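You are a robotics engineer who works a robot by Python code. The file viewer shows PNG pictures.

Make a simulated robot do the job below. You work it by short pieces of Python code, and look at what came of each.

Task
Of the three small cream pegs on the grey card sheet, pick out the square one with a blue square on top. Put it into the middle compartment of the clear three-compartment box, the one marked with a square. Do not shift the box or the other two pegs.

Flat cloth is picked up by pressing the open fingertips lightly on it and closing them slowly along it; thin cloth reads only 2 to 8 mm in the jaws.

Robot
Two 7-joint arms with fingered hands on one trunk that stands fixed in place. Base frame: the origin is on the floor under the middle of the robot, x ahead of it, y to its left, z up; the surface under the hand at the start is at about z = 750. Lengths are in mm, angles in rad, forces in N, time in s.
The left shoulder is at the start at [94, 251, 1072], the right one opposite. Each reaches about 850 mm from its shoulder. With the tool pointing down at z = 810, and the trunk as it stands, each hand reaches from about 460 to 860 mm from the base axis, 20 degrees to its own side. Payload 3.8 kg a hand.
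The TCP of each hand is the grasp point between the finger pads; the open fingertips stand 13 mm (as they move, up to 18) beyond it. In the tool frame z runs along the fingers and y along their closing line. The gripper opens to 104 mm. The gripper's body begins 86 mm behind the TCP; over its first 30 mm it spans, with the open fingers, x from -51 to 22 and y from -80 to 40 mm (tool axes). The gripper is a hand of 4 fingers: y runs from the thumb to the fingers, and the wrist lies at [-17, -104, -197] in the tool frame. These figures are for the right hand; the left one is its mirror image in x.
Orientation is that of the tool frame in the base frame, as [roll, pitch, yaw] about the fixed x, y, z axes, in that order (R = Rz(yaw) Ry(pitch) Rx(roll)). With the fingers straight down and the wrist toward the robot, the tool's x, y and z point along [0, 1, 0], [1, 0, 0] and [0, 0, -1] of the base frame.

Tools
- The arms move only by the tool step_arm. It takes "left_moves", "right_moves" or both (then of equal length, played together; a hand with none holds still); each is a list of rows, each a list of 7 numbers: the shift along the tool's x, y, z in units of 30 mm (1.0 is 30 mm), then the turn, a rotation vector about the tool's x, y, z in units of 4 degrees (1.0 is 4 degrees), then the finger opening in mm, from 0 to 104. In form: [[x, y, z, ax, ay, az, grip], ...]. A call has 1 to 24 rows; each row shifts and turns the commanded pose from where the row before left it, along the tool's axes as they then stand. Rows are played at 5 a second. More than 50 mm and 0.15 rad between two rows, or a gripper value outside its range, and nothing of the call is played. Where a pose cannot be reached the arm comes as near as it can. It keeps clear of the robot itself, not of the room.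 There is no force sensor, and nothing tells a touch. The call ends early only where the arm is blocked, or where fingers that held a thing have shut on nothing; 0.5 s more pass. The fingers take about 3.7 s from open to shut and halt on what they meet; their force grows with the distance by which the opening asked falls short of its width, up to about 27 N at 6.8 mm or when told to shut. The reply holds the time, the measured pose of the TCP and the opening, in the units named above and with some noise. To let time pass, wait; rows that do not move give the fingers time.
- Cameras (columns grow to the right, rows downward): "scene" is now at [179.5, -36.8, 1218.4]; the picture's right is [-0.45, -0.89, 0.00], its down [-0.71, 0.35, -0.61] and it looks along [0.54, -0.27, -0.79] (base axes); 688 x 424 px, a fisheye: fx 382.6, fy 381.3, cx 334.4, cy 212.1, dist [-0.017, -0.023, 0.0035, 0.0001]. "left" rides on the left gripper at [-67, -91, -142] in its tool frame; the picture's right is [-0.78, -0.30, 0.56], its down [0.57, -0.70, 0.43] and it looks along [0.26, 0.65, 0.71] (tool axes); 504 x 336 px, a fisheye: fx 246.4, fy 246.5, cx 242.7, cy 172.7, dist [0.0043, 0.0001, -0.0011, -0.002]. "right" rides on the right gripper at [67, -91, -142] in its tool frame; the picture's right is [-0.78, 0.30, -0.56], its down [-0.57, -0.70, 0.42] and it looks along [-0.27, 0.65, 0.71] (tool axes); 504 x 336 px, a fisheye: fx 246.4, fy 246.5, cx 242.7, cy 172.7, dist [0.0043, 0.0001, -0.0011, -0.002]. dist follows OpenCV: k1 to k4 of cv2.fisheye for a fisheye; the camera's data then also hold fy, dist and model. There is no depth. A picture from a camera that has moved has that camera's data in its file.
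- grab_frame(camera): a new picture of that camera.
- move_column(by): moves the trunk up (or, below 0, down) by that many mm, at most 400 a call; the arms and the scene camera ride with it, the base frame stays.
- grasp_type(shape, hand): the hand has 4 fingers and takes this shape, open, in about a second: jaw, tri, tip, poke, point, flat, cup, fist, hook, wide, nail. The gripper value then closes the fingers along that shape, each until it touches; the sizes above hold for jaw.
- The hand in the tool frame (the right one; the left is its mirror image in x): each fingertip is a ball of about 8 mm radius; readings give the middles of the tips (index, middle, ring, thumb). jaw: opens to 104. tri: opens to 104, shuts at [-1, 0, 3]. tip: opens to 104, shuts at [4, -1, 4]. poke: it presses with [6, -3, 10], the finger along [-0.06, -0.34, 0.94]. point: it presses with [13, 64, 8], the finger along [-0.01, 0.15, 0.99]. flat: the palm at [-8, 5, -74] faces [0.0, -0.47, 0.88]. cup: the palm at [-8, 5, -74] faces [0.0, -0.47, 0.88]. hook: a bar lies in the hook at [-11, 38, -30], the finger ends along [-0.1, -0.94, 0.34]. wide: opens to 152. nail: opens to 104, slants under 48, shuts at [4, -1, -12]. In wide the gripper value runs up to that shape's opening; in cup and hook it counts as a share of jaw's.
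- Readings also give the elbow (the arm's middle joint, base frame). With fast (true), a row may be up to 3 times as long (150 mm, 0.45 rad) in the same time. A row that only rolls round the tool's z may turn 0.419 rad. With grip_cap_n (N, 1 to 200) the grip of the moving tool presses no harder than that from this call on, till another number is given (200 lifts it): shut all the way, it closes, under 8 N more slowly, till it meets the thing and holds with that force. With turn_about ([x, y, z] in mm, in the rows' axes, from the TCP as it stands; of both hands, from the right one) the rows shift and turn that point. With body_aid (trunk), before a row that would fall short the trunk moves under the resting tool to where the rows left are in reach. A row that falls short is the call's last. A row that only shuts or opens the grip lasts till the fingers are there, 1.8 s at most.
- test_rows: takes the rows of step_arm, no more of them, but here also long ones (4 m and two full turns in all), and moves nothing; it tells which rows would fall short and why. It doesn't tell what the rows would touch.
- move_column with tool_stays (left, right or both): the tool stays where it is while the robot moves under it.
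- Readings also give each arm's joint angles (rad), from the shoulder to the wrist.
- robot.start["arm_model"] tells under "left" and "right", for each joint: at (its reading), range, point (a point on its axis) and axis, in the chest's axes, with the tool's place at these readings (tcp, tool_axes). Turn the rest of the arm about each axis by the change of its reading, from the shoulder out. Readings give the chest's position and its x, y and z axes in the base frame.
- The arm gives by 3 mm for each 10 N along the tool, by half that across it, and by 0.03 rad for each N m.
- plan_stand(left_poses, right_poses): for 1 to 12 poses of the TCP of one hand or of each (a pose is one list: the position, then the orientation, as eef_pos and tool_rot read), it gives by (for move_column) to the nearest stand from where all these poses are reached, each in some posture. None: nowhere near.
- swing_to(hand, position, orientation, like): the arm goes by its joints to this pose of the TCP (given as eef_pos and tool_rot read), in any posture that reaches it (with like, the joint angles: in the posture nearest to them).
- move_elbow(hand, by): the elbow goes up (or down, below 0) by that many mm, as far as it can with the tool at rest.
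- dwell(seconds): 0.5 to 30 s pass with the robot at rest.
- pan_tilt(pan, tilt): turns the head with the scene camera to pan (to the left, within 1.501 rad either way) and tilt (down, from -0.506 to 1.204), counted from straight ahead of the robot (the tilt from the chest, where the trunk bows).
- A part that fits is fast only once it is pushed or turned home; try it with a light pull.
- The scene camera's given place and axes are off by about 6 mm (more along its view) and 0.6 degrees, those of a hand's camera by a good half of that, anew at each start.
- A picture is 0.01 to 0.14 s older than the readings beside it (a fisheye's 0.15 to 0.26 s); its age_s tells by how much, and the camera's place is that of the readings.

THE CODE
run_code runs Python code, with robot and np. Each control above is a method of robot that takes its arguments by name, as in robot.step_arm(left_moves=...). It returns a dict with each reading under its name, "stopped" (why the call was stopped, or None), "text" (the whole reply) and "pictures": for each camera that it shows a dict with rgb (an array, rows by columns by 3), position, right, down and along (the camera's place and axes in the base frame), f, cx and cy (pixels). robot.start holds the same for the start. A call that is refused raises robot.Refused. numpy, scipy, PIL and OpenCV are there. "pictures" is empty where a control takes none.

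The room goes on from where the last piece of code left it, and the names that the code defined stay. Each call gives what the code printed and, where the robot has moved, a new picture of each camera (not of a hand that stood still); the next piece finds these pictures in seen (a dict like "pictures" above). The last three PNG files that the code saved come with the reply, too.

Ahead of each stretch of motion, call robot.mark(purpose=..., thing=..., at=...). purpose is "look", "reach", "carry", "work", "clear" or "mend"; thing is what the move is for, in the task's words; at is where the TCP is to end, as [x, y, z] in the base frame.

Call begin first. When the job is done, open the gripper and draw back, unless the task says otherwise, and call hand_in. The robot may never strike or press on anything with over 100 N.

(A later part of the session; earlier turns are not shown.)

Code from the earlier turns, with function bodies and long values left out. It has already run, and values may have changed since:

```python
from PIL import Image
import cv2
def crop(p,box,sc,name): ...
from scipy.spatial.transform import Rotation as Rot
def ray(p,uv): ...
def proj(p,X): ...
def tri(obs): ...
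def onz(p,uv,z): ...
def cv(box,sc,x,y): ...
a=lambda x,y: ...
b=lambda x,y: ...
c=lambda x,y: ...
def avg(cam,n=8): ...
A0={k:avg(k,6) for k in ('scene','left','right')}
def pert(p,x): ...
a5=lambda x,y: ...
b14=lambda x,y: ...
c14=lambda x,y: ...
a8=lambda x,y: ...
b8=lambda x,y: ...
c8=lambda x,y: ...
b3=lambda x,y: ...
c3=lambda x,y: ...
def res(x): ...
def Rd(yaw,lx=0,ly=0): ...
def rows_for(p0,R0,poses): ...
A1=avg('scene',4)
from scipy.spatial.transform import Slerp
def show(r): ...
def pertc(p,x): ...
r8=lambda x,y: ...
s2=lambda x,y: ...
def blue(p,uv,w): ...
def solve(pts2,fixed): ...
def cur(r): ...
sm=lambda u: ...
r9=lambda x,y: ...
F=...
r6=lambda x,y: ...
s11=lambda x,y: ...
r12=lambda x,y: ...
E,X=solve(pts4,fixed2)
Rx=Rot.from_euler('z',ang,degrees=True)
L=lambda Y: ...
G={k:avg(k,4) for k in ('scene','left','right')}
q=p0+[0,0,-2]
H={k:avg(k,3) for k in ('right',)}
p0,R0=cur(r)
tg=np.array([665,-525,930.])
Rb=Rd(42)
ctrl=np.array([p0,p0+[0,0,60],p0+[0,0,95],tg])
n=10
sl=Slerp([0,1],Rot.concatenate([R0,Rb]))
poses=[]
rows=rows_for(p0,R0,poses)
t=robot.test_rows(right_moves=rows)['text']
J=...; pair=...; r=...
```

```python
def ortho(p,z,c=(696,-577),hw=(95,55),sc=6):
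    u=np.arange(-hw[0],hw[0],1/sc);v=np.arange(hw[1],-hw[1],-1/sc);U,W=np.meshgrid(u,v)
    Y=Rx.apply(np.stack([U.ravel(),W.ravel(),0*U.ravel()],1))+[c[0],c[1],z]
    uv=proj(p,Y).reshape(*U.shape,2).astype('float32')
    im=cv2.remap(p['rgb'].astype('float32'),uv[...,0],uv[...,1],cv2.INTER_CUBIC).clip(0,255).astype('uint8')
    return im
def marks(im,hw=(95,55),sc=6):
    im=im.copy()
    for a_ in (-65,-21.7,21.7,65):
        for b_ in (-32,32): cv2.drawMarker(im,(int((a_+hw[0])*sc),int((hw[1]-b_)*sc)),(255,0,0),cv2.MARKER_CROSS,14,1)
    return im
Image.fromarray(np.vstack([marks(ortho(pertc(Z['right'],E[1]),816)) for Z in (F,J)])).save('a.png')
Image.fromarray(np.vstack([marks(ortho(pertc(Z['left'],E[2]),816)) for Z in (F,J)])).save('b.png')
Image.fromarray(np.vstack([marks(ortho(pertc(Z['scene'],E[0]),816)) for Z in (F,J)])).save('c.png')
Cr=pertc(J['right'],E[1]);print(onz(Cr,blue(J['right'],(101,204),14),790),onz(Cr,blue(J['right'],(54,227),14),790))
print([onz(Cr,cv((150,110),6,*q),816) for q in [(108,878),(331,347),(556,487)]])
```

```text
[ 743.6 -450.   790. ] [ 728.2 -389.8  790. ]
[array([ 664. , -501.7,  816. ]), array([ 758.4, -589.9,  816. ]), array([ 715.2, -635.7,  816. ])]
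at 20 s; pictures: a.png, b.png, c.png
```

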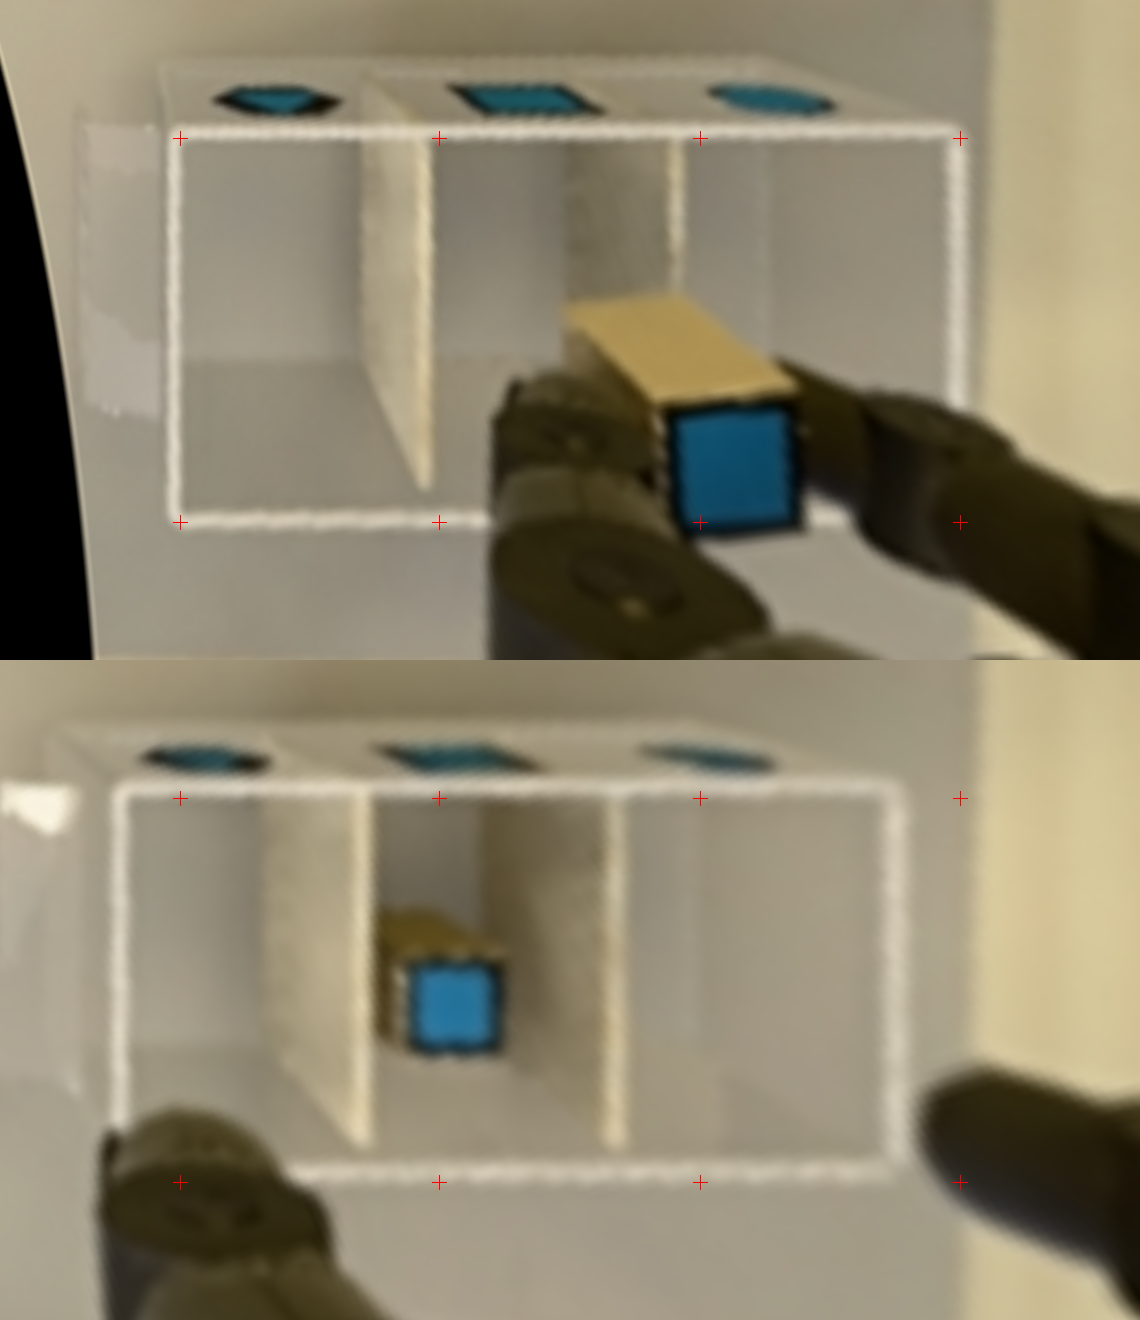

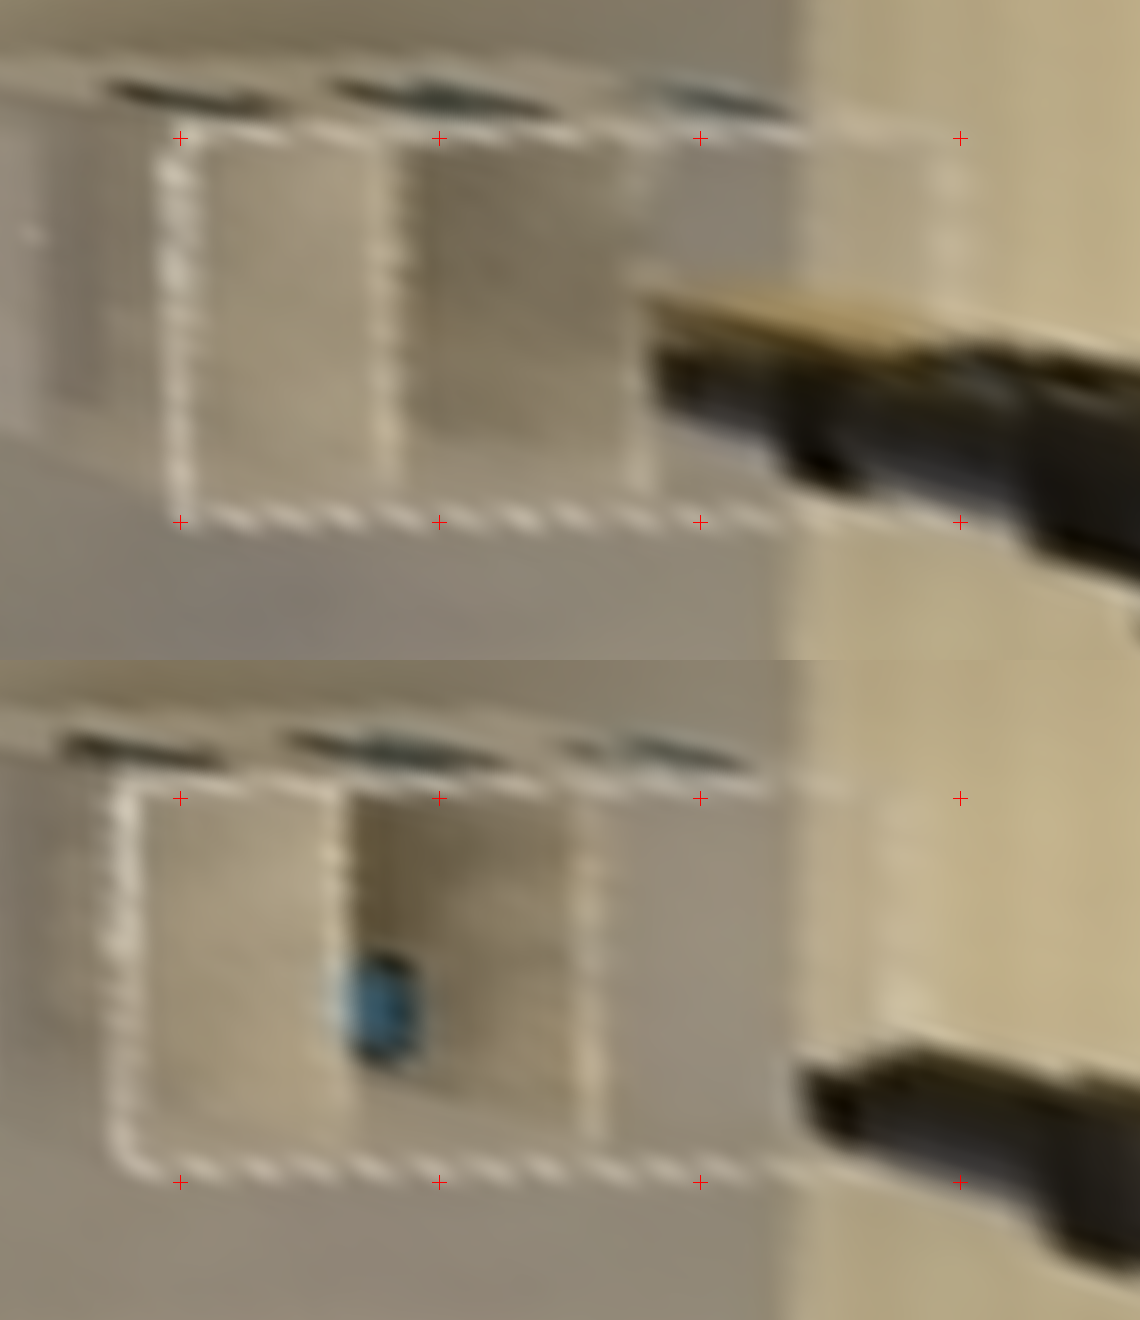

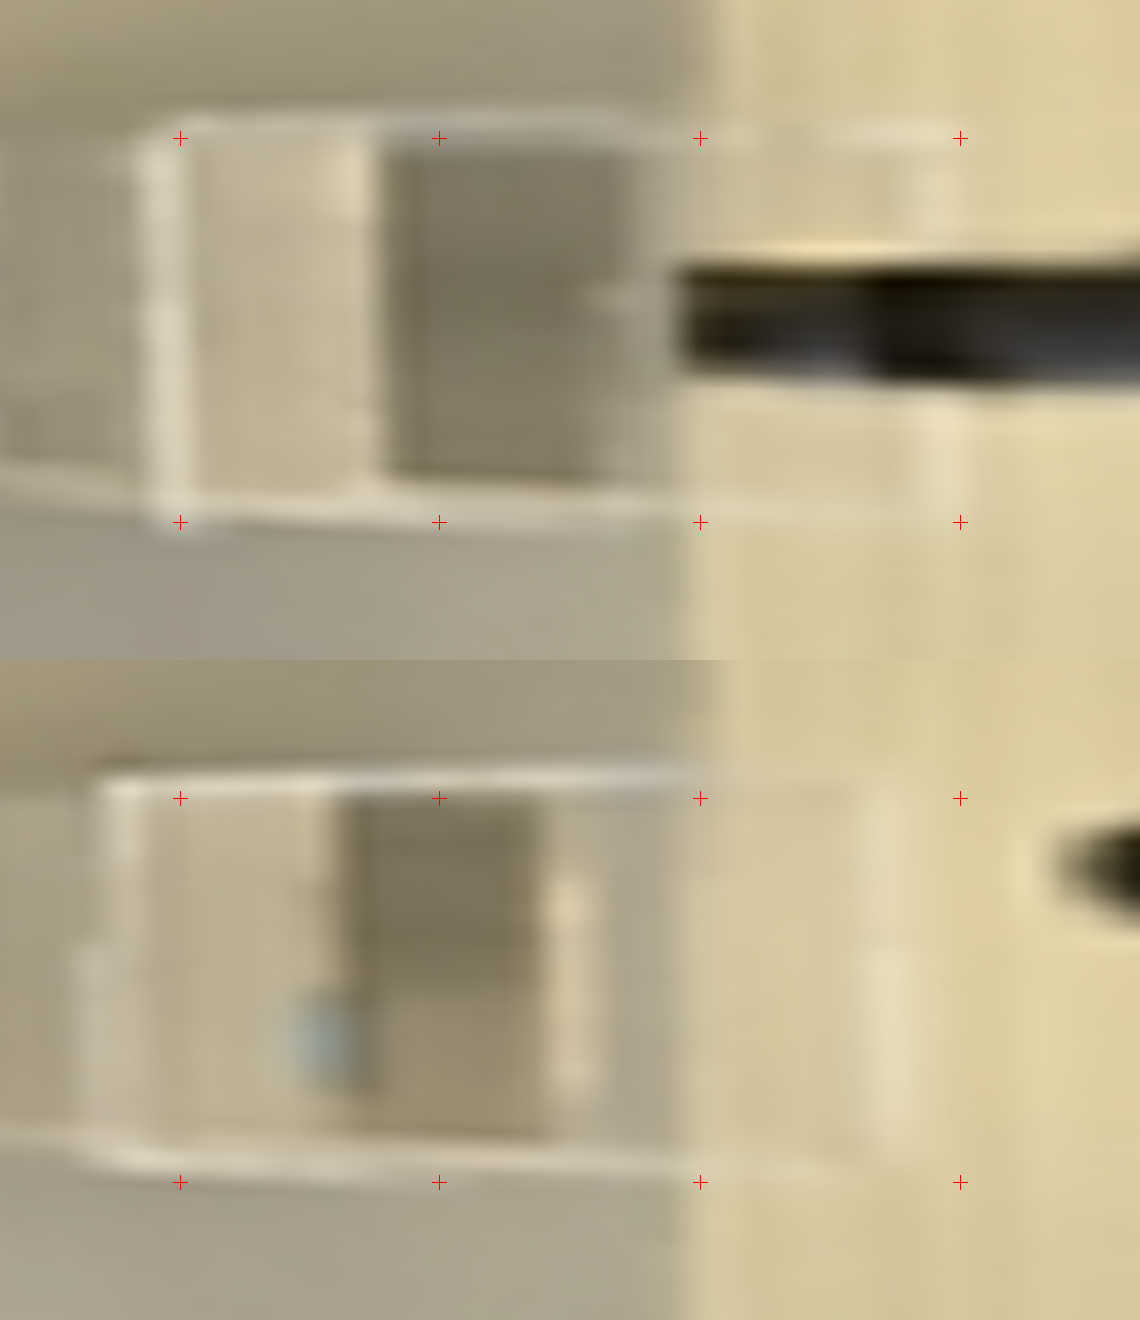

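```python
c0=np.array([696,-577,0.]);W=lambda u,v,z:c0+Rx.apply([u,v,z]);Lc=lambda Y:Rx.inv().apply(Y-c0).round(1)
p0,R0=cur(r);ft=np.array(r['right_fingertips']);th0=p0+R0.apply(ft[3]);print(Lc(th0))
Rm=Rd(41,lx=-15);pre=W(-92,1.7,803);end=W(-77,0.9,803)
robot.mark(purpose="mend",thing="clear three-compartment box, back to its place",at=[float(v) for v in end-Rm.apply(ft[3])])
sl=Slerp([0,1],Rot.concatenate([R0,Rm]));n=10;poses=[]
for i in range(1,n+1):
    s=sm(i/n);s2_=sm(1.4*i/n);Q=sl(s2_)
    poses.append((th0+(pre-th0)*np.array([s2_,s2_,s])-Q.apply(ft[3]),Q,63))
push=[(pre+(end-pre)*k/8-Rm.apply(ft[3]),Rm,63) for k in range(1,9)]
t=robot.test_rows(right_moves=rows_for(p0,R0,poses+push))['text'];print(t)
if t.startswith('every'):
    r=robot.step_arm(right_moves=rows_for(p0,R0,poses));show(r)
    pc,Rc=cur(r);print(Lc(pc+Rc.apply(r['right_fingertips'])))
    K={k:avg(k,4) for k in ('right',)}
    Image.fromarray(np.vstack([marks(ortho(pertc(Z['right'],E[1]),816)) for Z in (G,K)])).save('a.png')
```

```text
[-98.3  20.6 928.7]
every row is in reach
right fingertips at the last pose, as now bent (base frame): [[698.0, -576.0, 822.0], [647.0, -549.0, 859.0], [629.0, -557.0, 866.0], [640.0, -525.0, 802.0]]
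t 22.4
stopped None
right_eef_pos [654.8, -543.9, 815.7]
right_tool_rot [2.881, 0.006, 0.714]
right_opening 62.2
right_fingertips [[9.2, 38.8, 5.3], [-10.7, -3.3, -45.9], [-30.0, -6.8, -53.2], [0.4, -39.8, 2.9]]
right_joint angles [-0.899, 2.25, 0.511, 1.513, 0.824, -0.932, 1.918]
right_elbow [295.5, -492.1, 1148.1]
chest position [78.3, -1.0, 1075.9]
["right joints allow a turn about the tool's z of: [1.047, -1.92]"]
[[-13.1   1.1 820.5]
 [-68.7 -13.  859.3]
 [-75.9 -31.6 865.5]
 [-90.2   0.  802.6]]
at 22 s; pictures: scene, right, a.png
```

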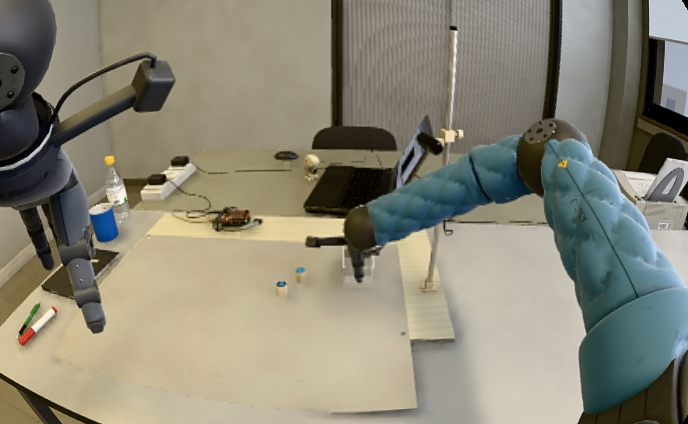

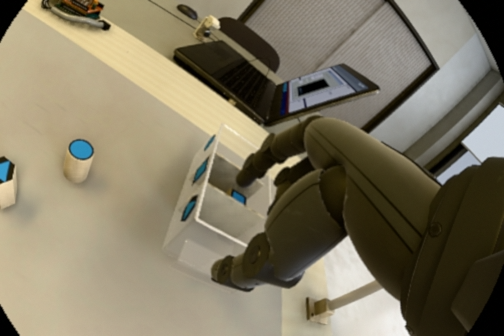

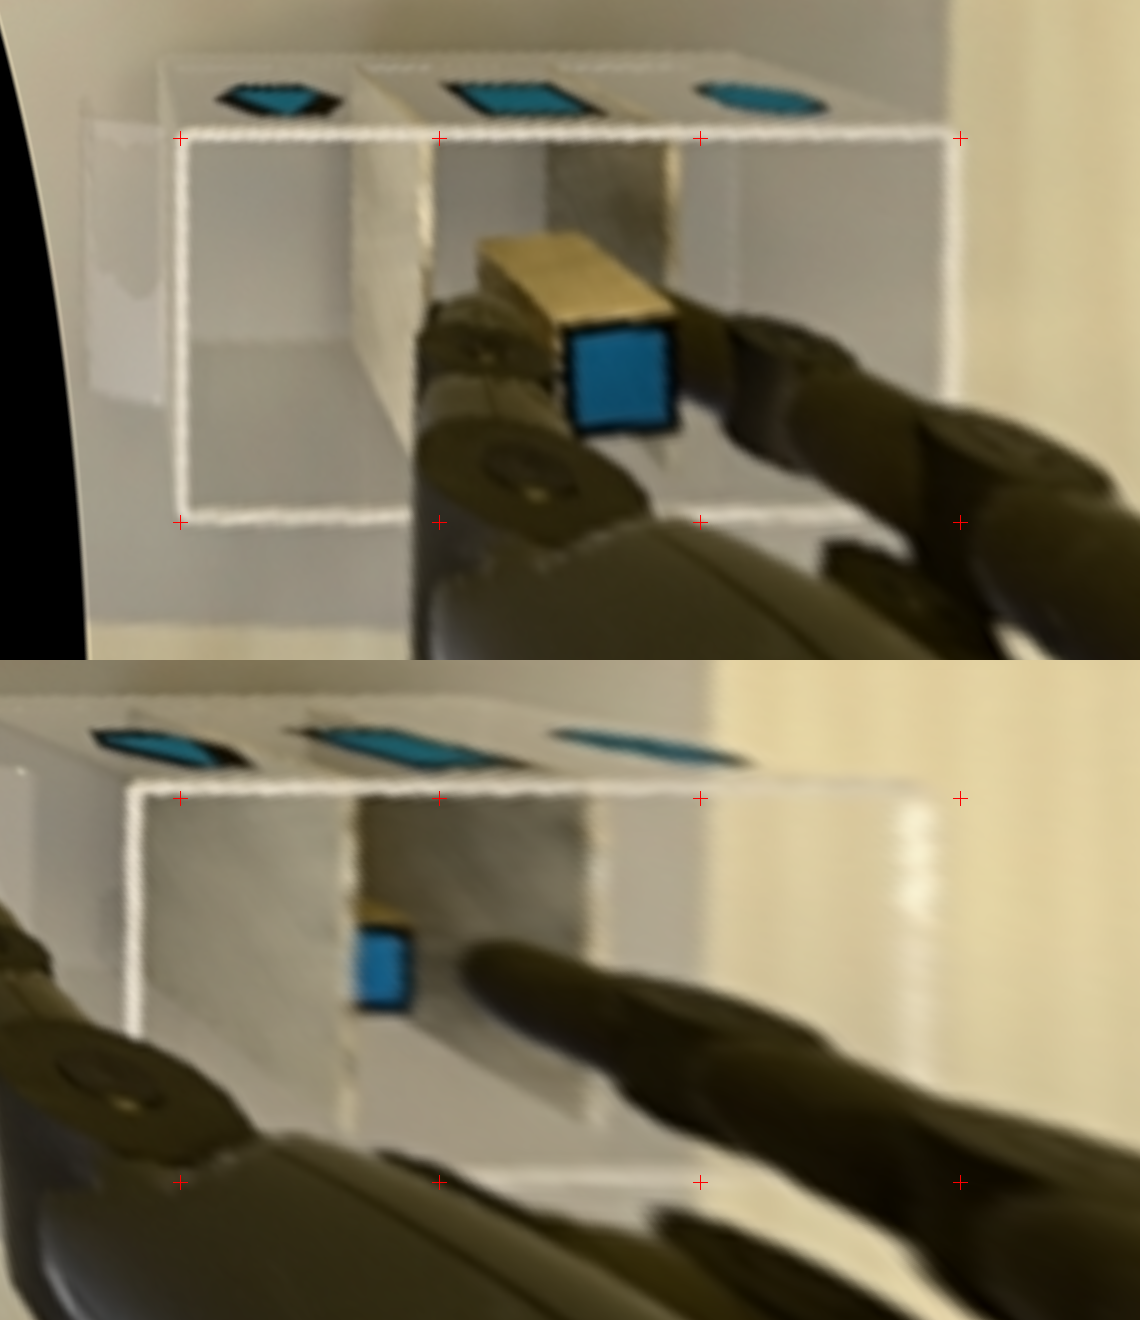

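```python
p0,R0=cur(r);d=Rx.apply([15.5,0.8,0])
r=robot.step_arm(right_moves=rows_for(p0,R0,[(p0+d*s,R0,63) for s in (.18,.36,.5,.62,.73,.83,.92,1)]));show(r)
pc,Rc=cur(r);print(Lc(pc+Rc.apply(r['right_fingertips'])))
M={k:avg(k,4) for k in ('right','left','scene')}
Image.fromarray(np.vstack([marks(ortho(pertc(Z['right'],E[1]),816)) for Z in (K,M)])).save('a.png')
Image.fromarray(np.vstack([marks(ortho(pertc(Z['scene'],E[0]),816)) for Z in (F,M)])).save('b.png')
```

```text
t 24.4
stopped None
right_eef_pos [667.6, -552.4, 816.9]
right_tool_rot [2.881, 0.006, 0.714]
right_opening 63.6
right_fingertips [[9.2, 38.8, 5.3], [-10.7, -3.3, -45.9], [-30.0, -6.8, -53.2], [0.8, -40.7, 3.1]]
right_joint angles [-0.929, 2.272, 0.522, 1.433, 0.862, -0.888, 1.876]
right_elbow [304.5, -485.4, 1144.3]
chest position [78.3, -1.0, 1075.9]
["right joints allow a turn about the tool's z of: [0.873, -1.745]"]
[[  2.1   3.7 821.7]
 [-53.5 -10.4 860.5]
 [-60.7 -29.  866.7]
 [-75.8   3.1 803.4]]
at 24 s; pictures: scene, right, a.png, b.png
```

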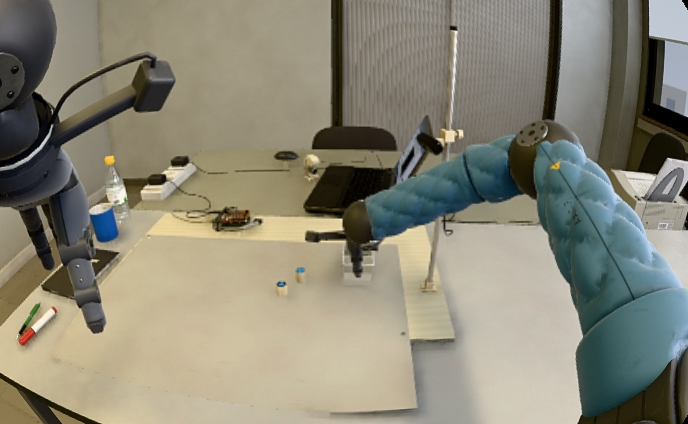

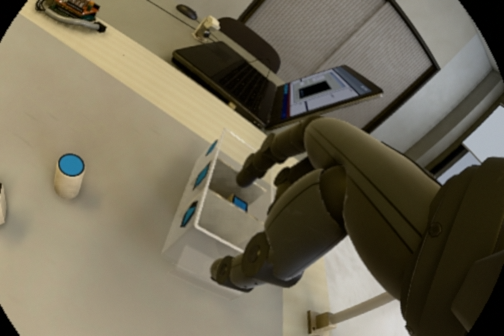

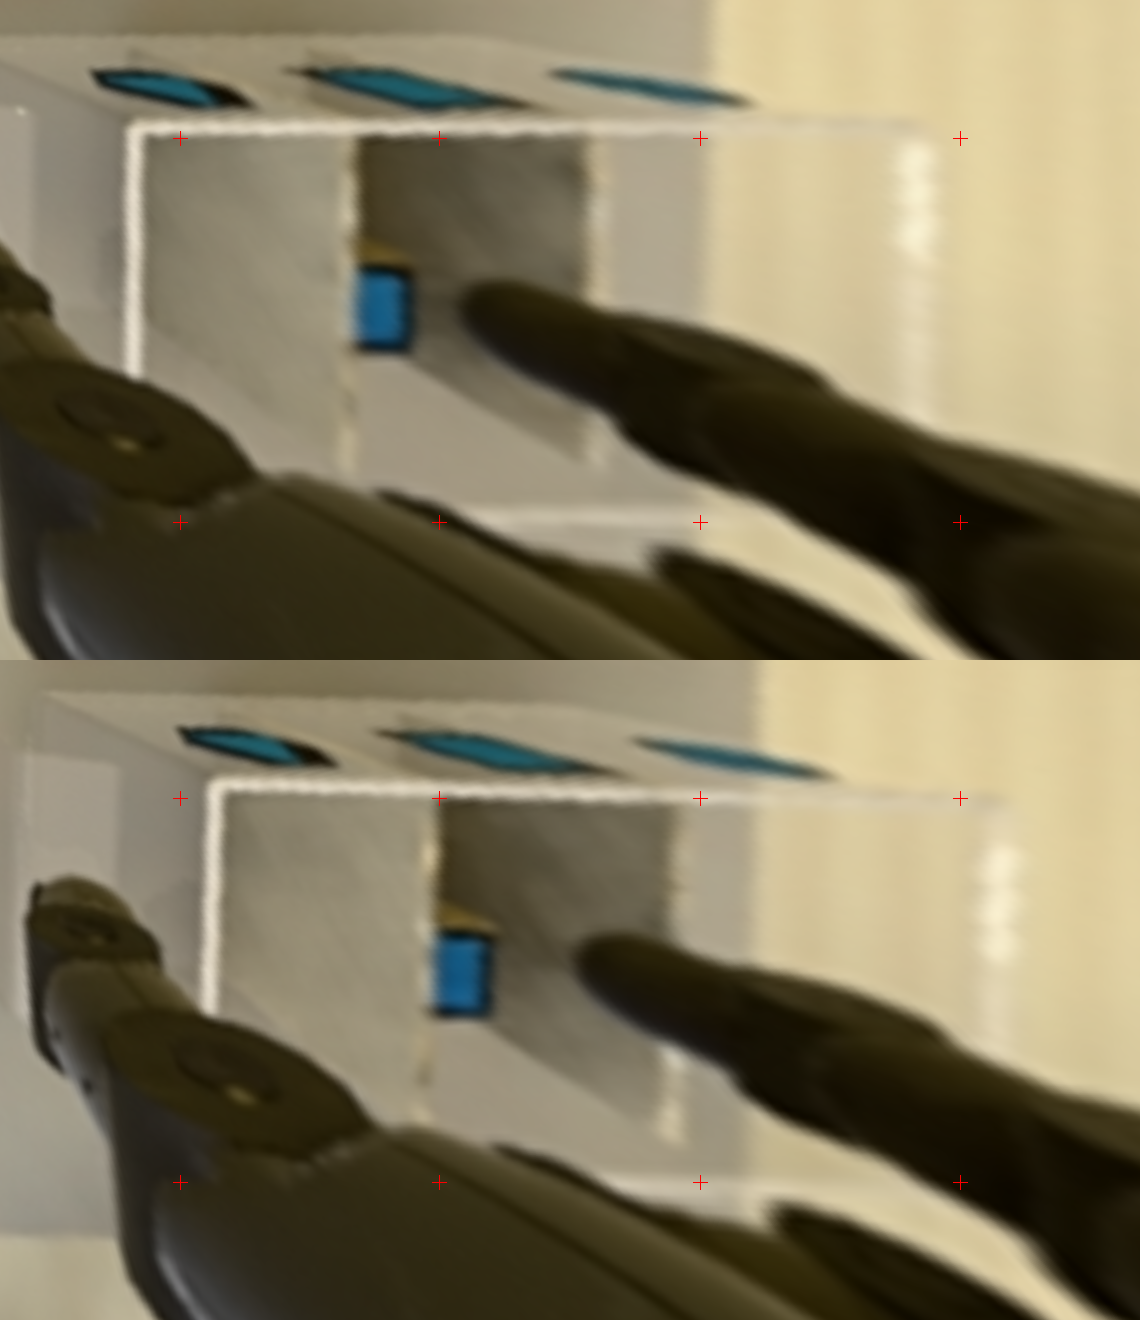

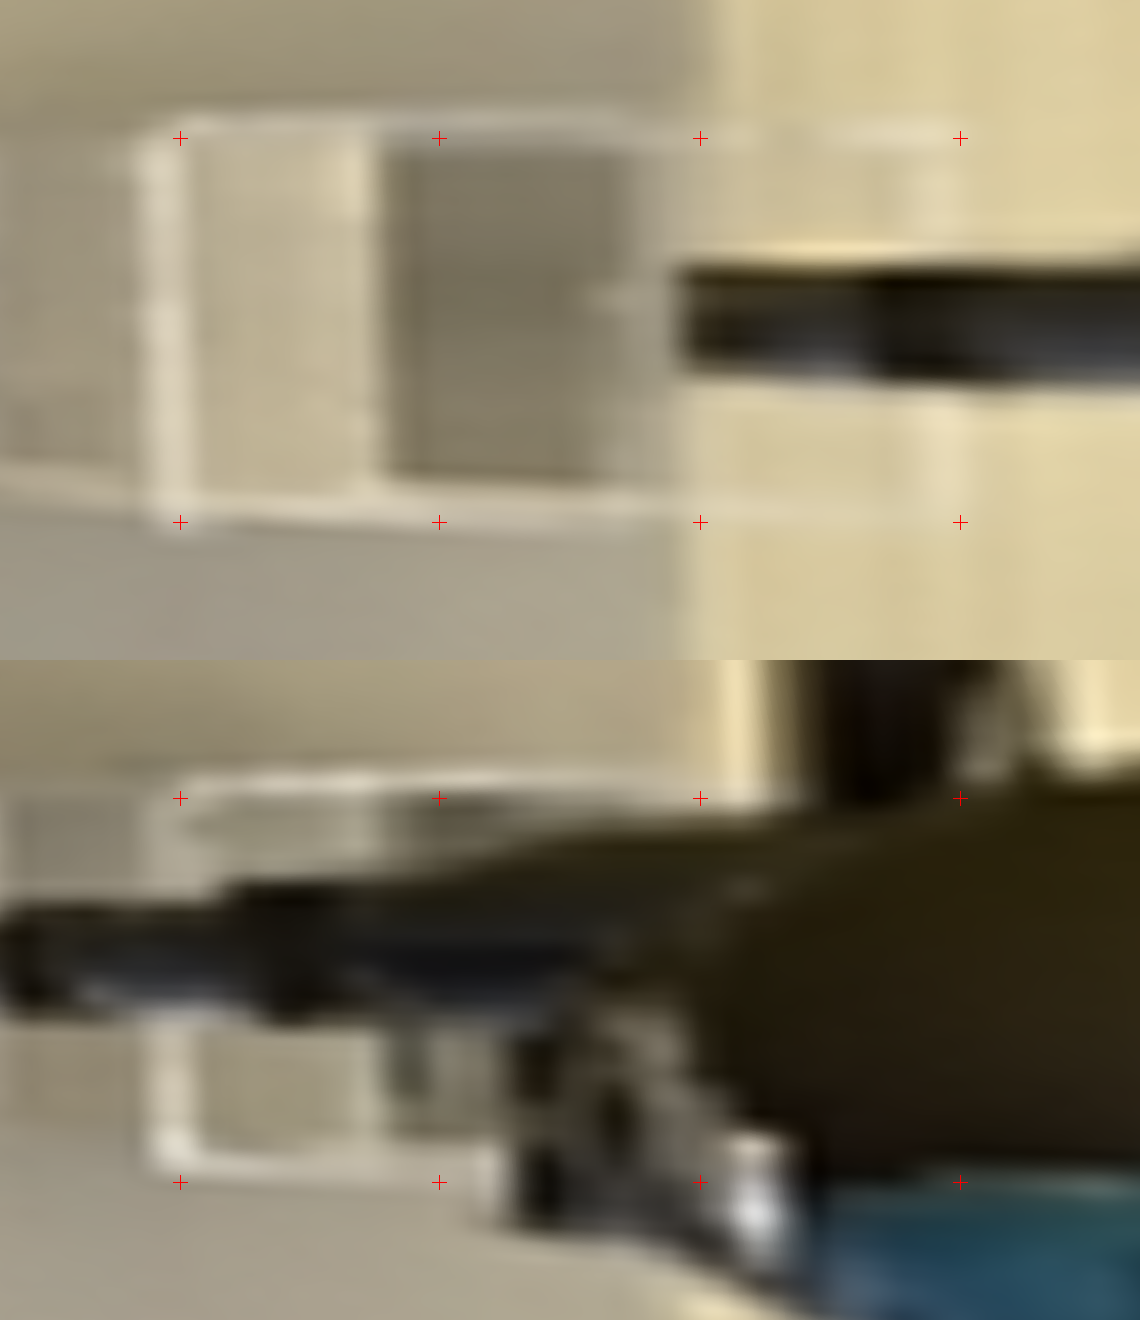

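```python
for Z,uv in ((K,(80,149)),(M,(71,165))): print(Lc(onz(pertc(Z['right'],E[1]),blue(Z['right'],uv,18),790)))
p0,R0=cur(r);tg=p0+Rx.apply([-55,25,125])
robot.mark(purpose="clear",thing="clear three-compartment box",at=[float(v) for v in tg])
ctrl=np.array([p0,p0+Rx.apply([-22,0,22]),p0+Rx.apply([-30,0,80]),tg]);n=10;poses=[]
for i in range(1,n+1):
    s=sm(i/n);w=np.array([(1-s)**3,3*s*(1-s)**2,3*s*s*(1-s),s**3])
    poses.append((w@ctrl,R0,63))
r=robot.step_arm(right_moves=rows_for(p0,R0,poses));show(r)
N={k:avg(k,6) for k in ('right','left','scene')}
Image.fromarray(np.vstack([marks(ortho(pertc(Z['right'],E[1]),816)) for Z in (F,N)])).save('a.png')
Image.fromarray(np.vstack([marks(ortho(pertc(Z['left'],E[2]),816)) for Z in (F,N)])).save('b.png')
pair(A0['left'],N['left'],(390,22,485,122),8,'c.png')
```

```text
[-50.4 126.3 790. ]
[-48.8 125.6 790. ]
t 26.7
stopped None
right_eef_pos [643.6, -498.3, 942.2]
right_tool_rot [2.881, 0.006, 0.714]
right_opening 64.0
right_fingertips [[9.2, 38.8, 5.3], [-10.7, -3.3, -45.9], [-30.0, -6.8, -53.2], [0.7, -39.6, 3.2]]
right_joint angles [-0.585, 2.255, 0.538, 1.684, 1.03, -1.147, 1.731]
right_elbow [264.2, -491.4, 1205.8]
chest position [78.2, -0.9, 1075.9]
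["right joints allow a turn about the tool's z of: [1.396, -0.873]"]
at 27 s; pictures: scene, right, a.png, b.png, c.png
```

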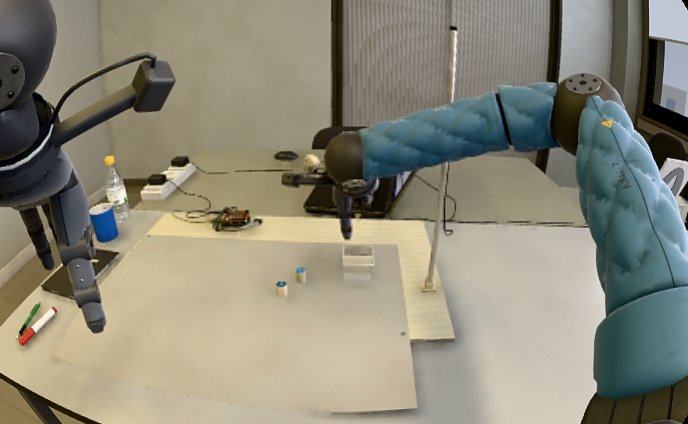

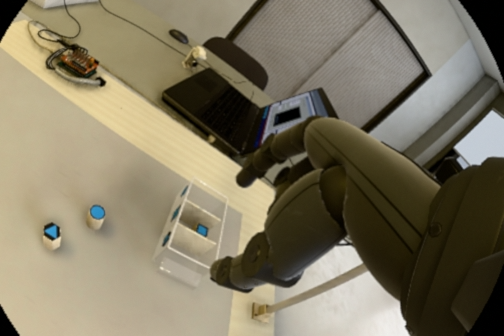

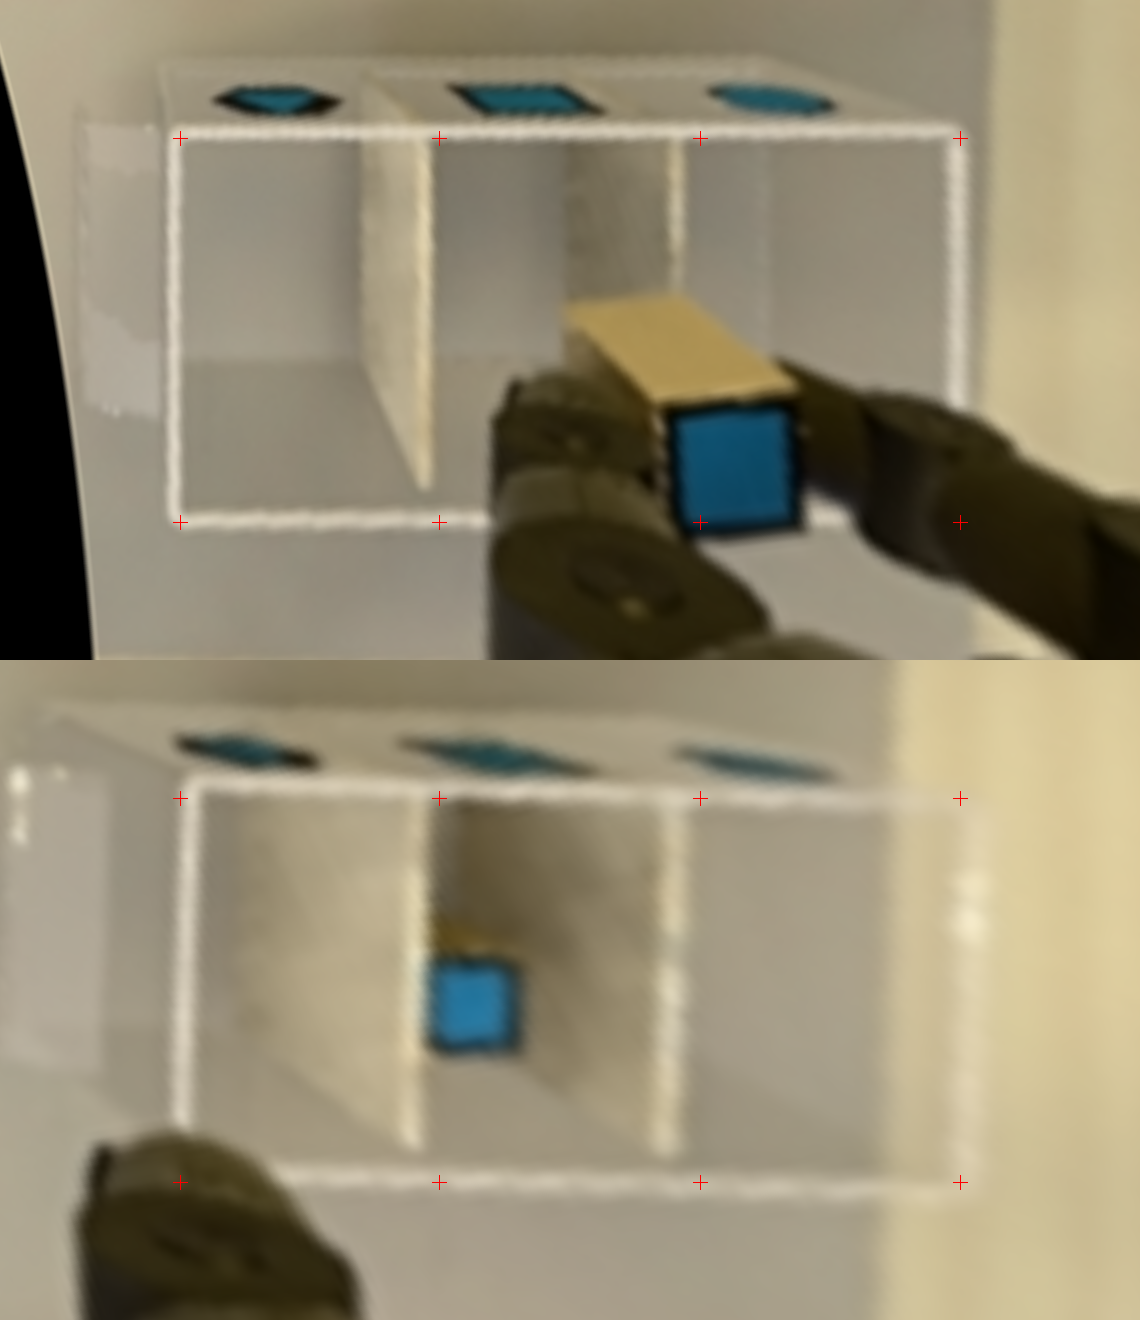

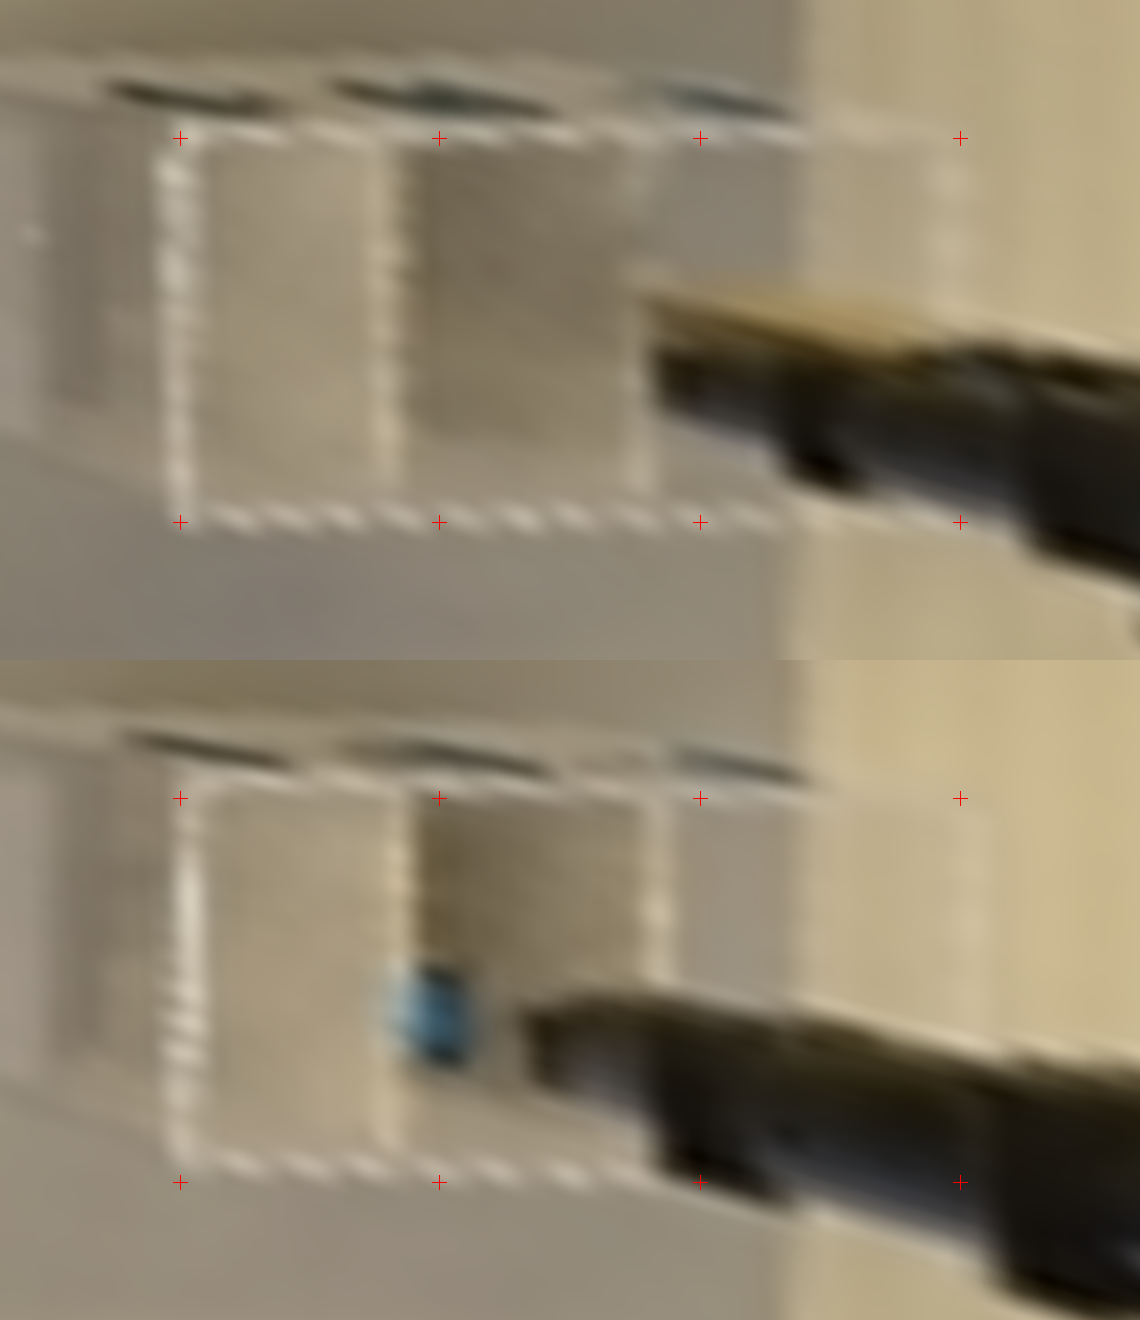

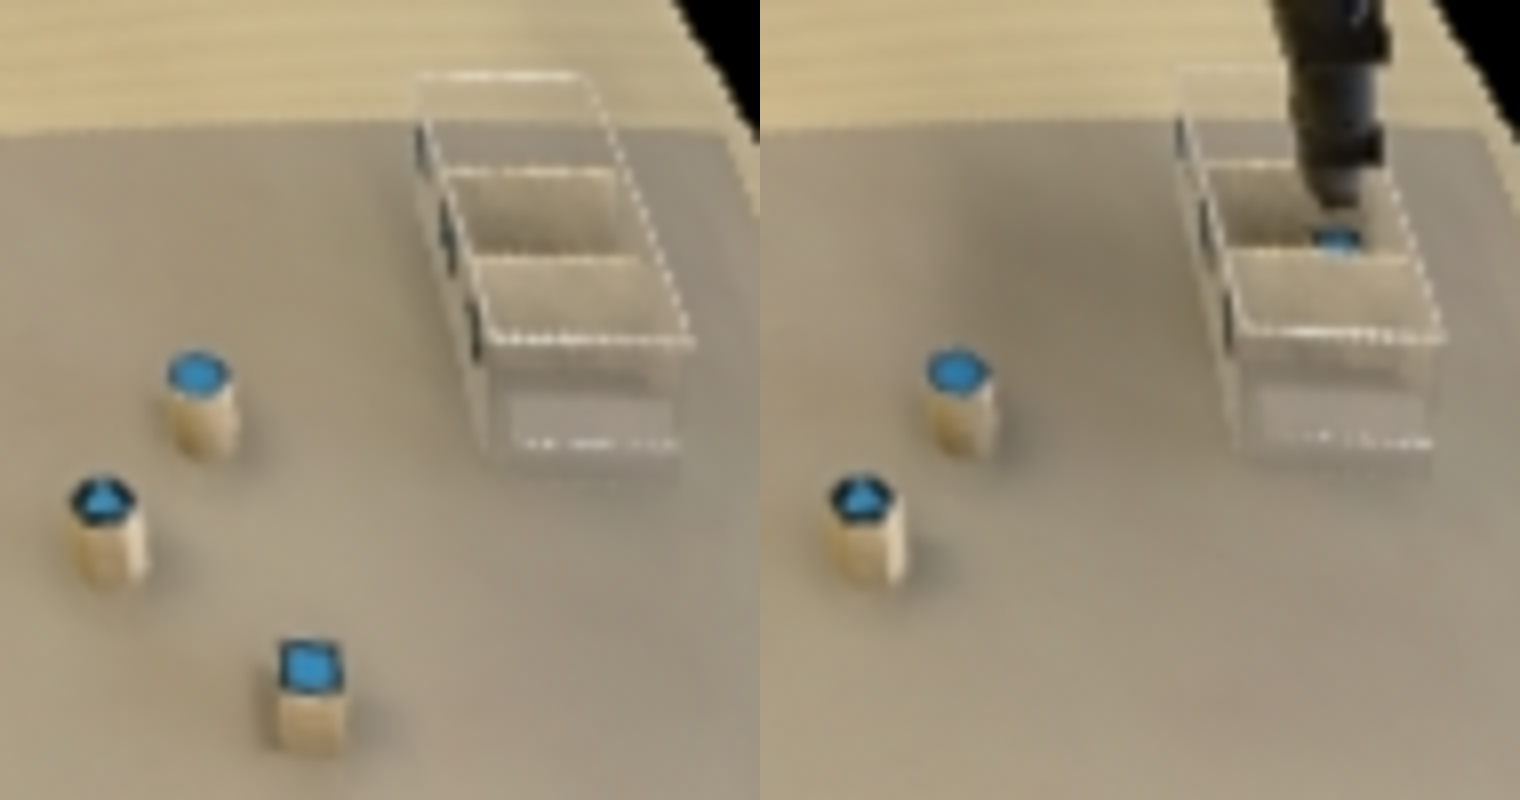

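Request:
hand_in()

```text
Handed in.
```

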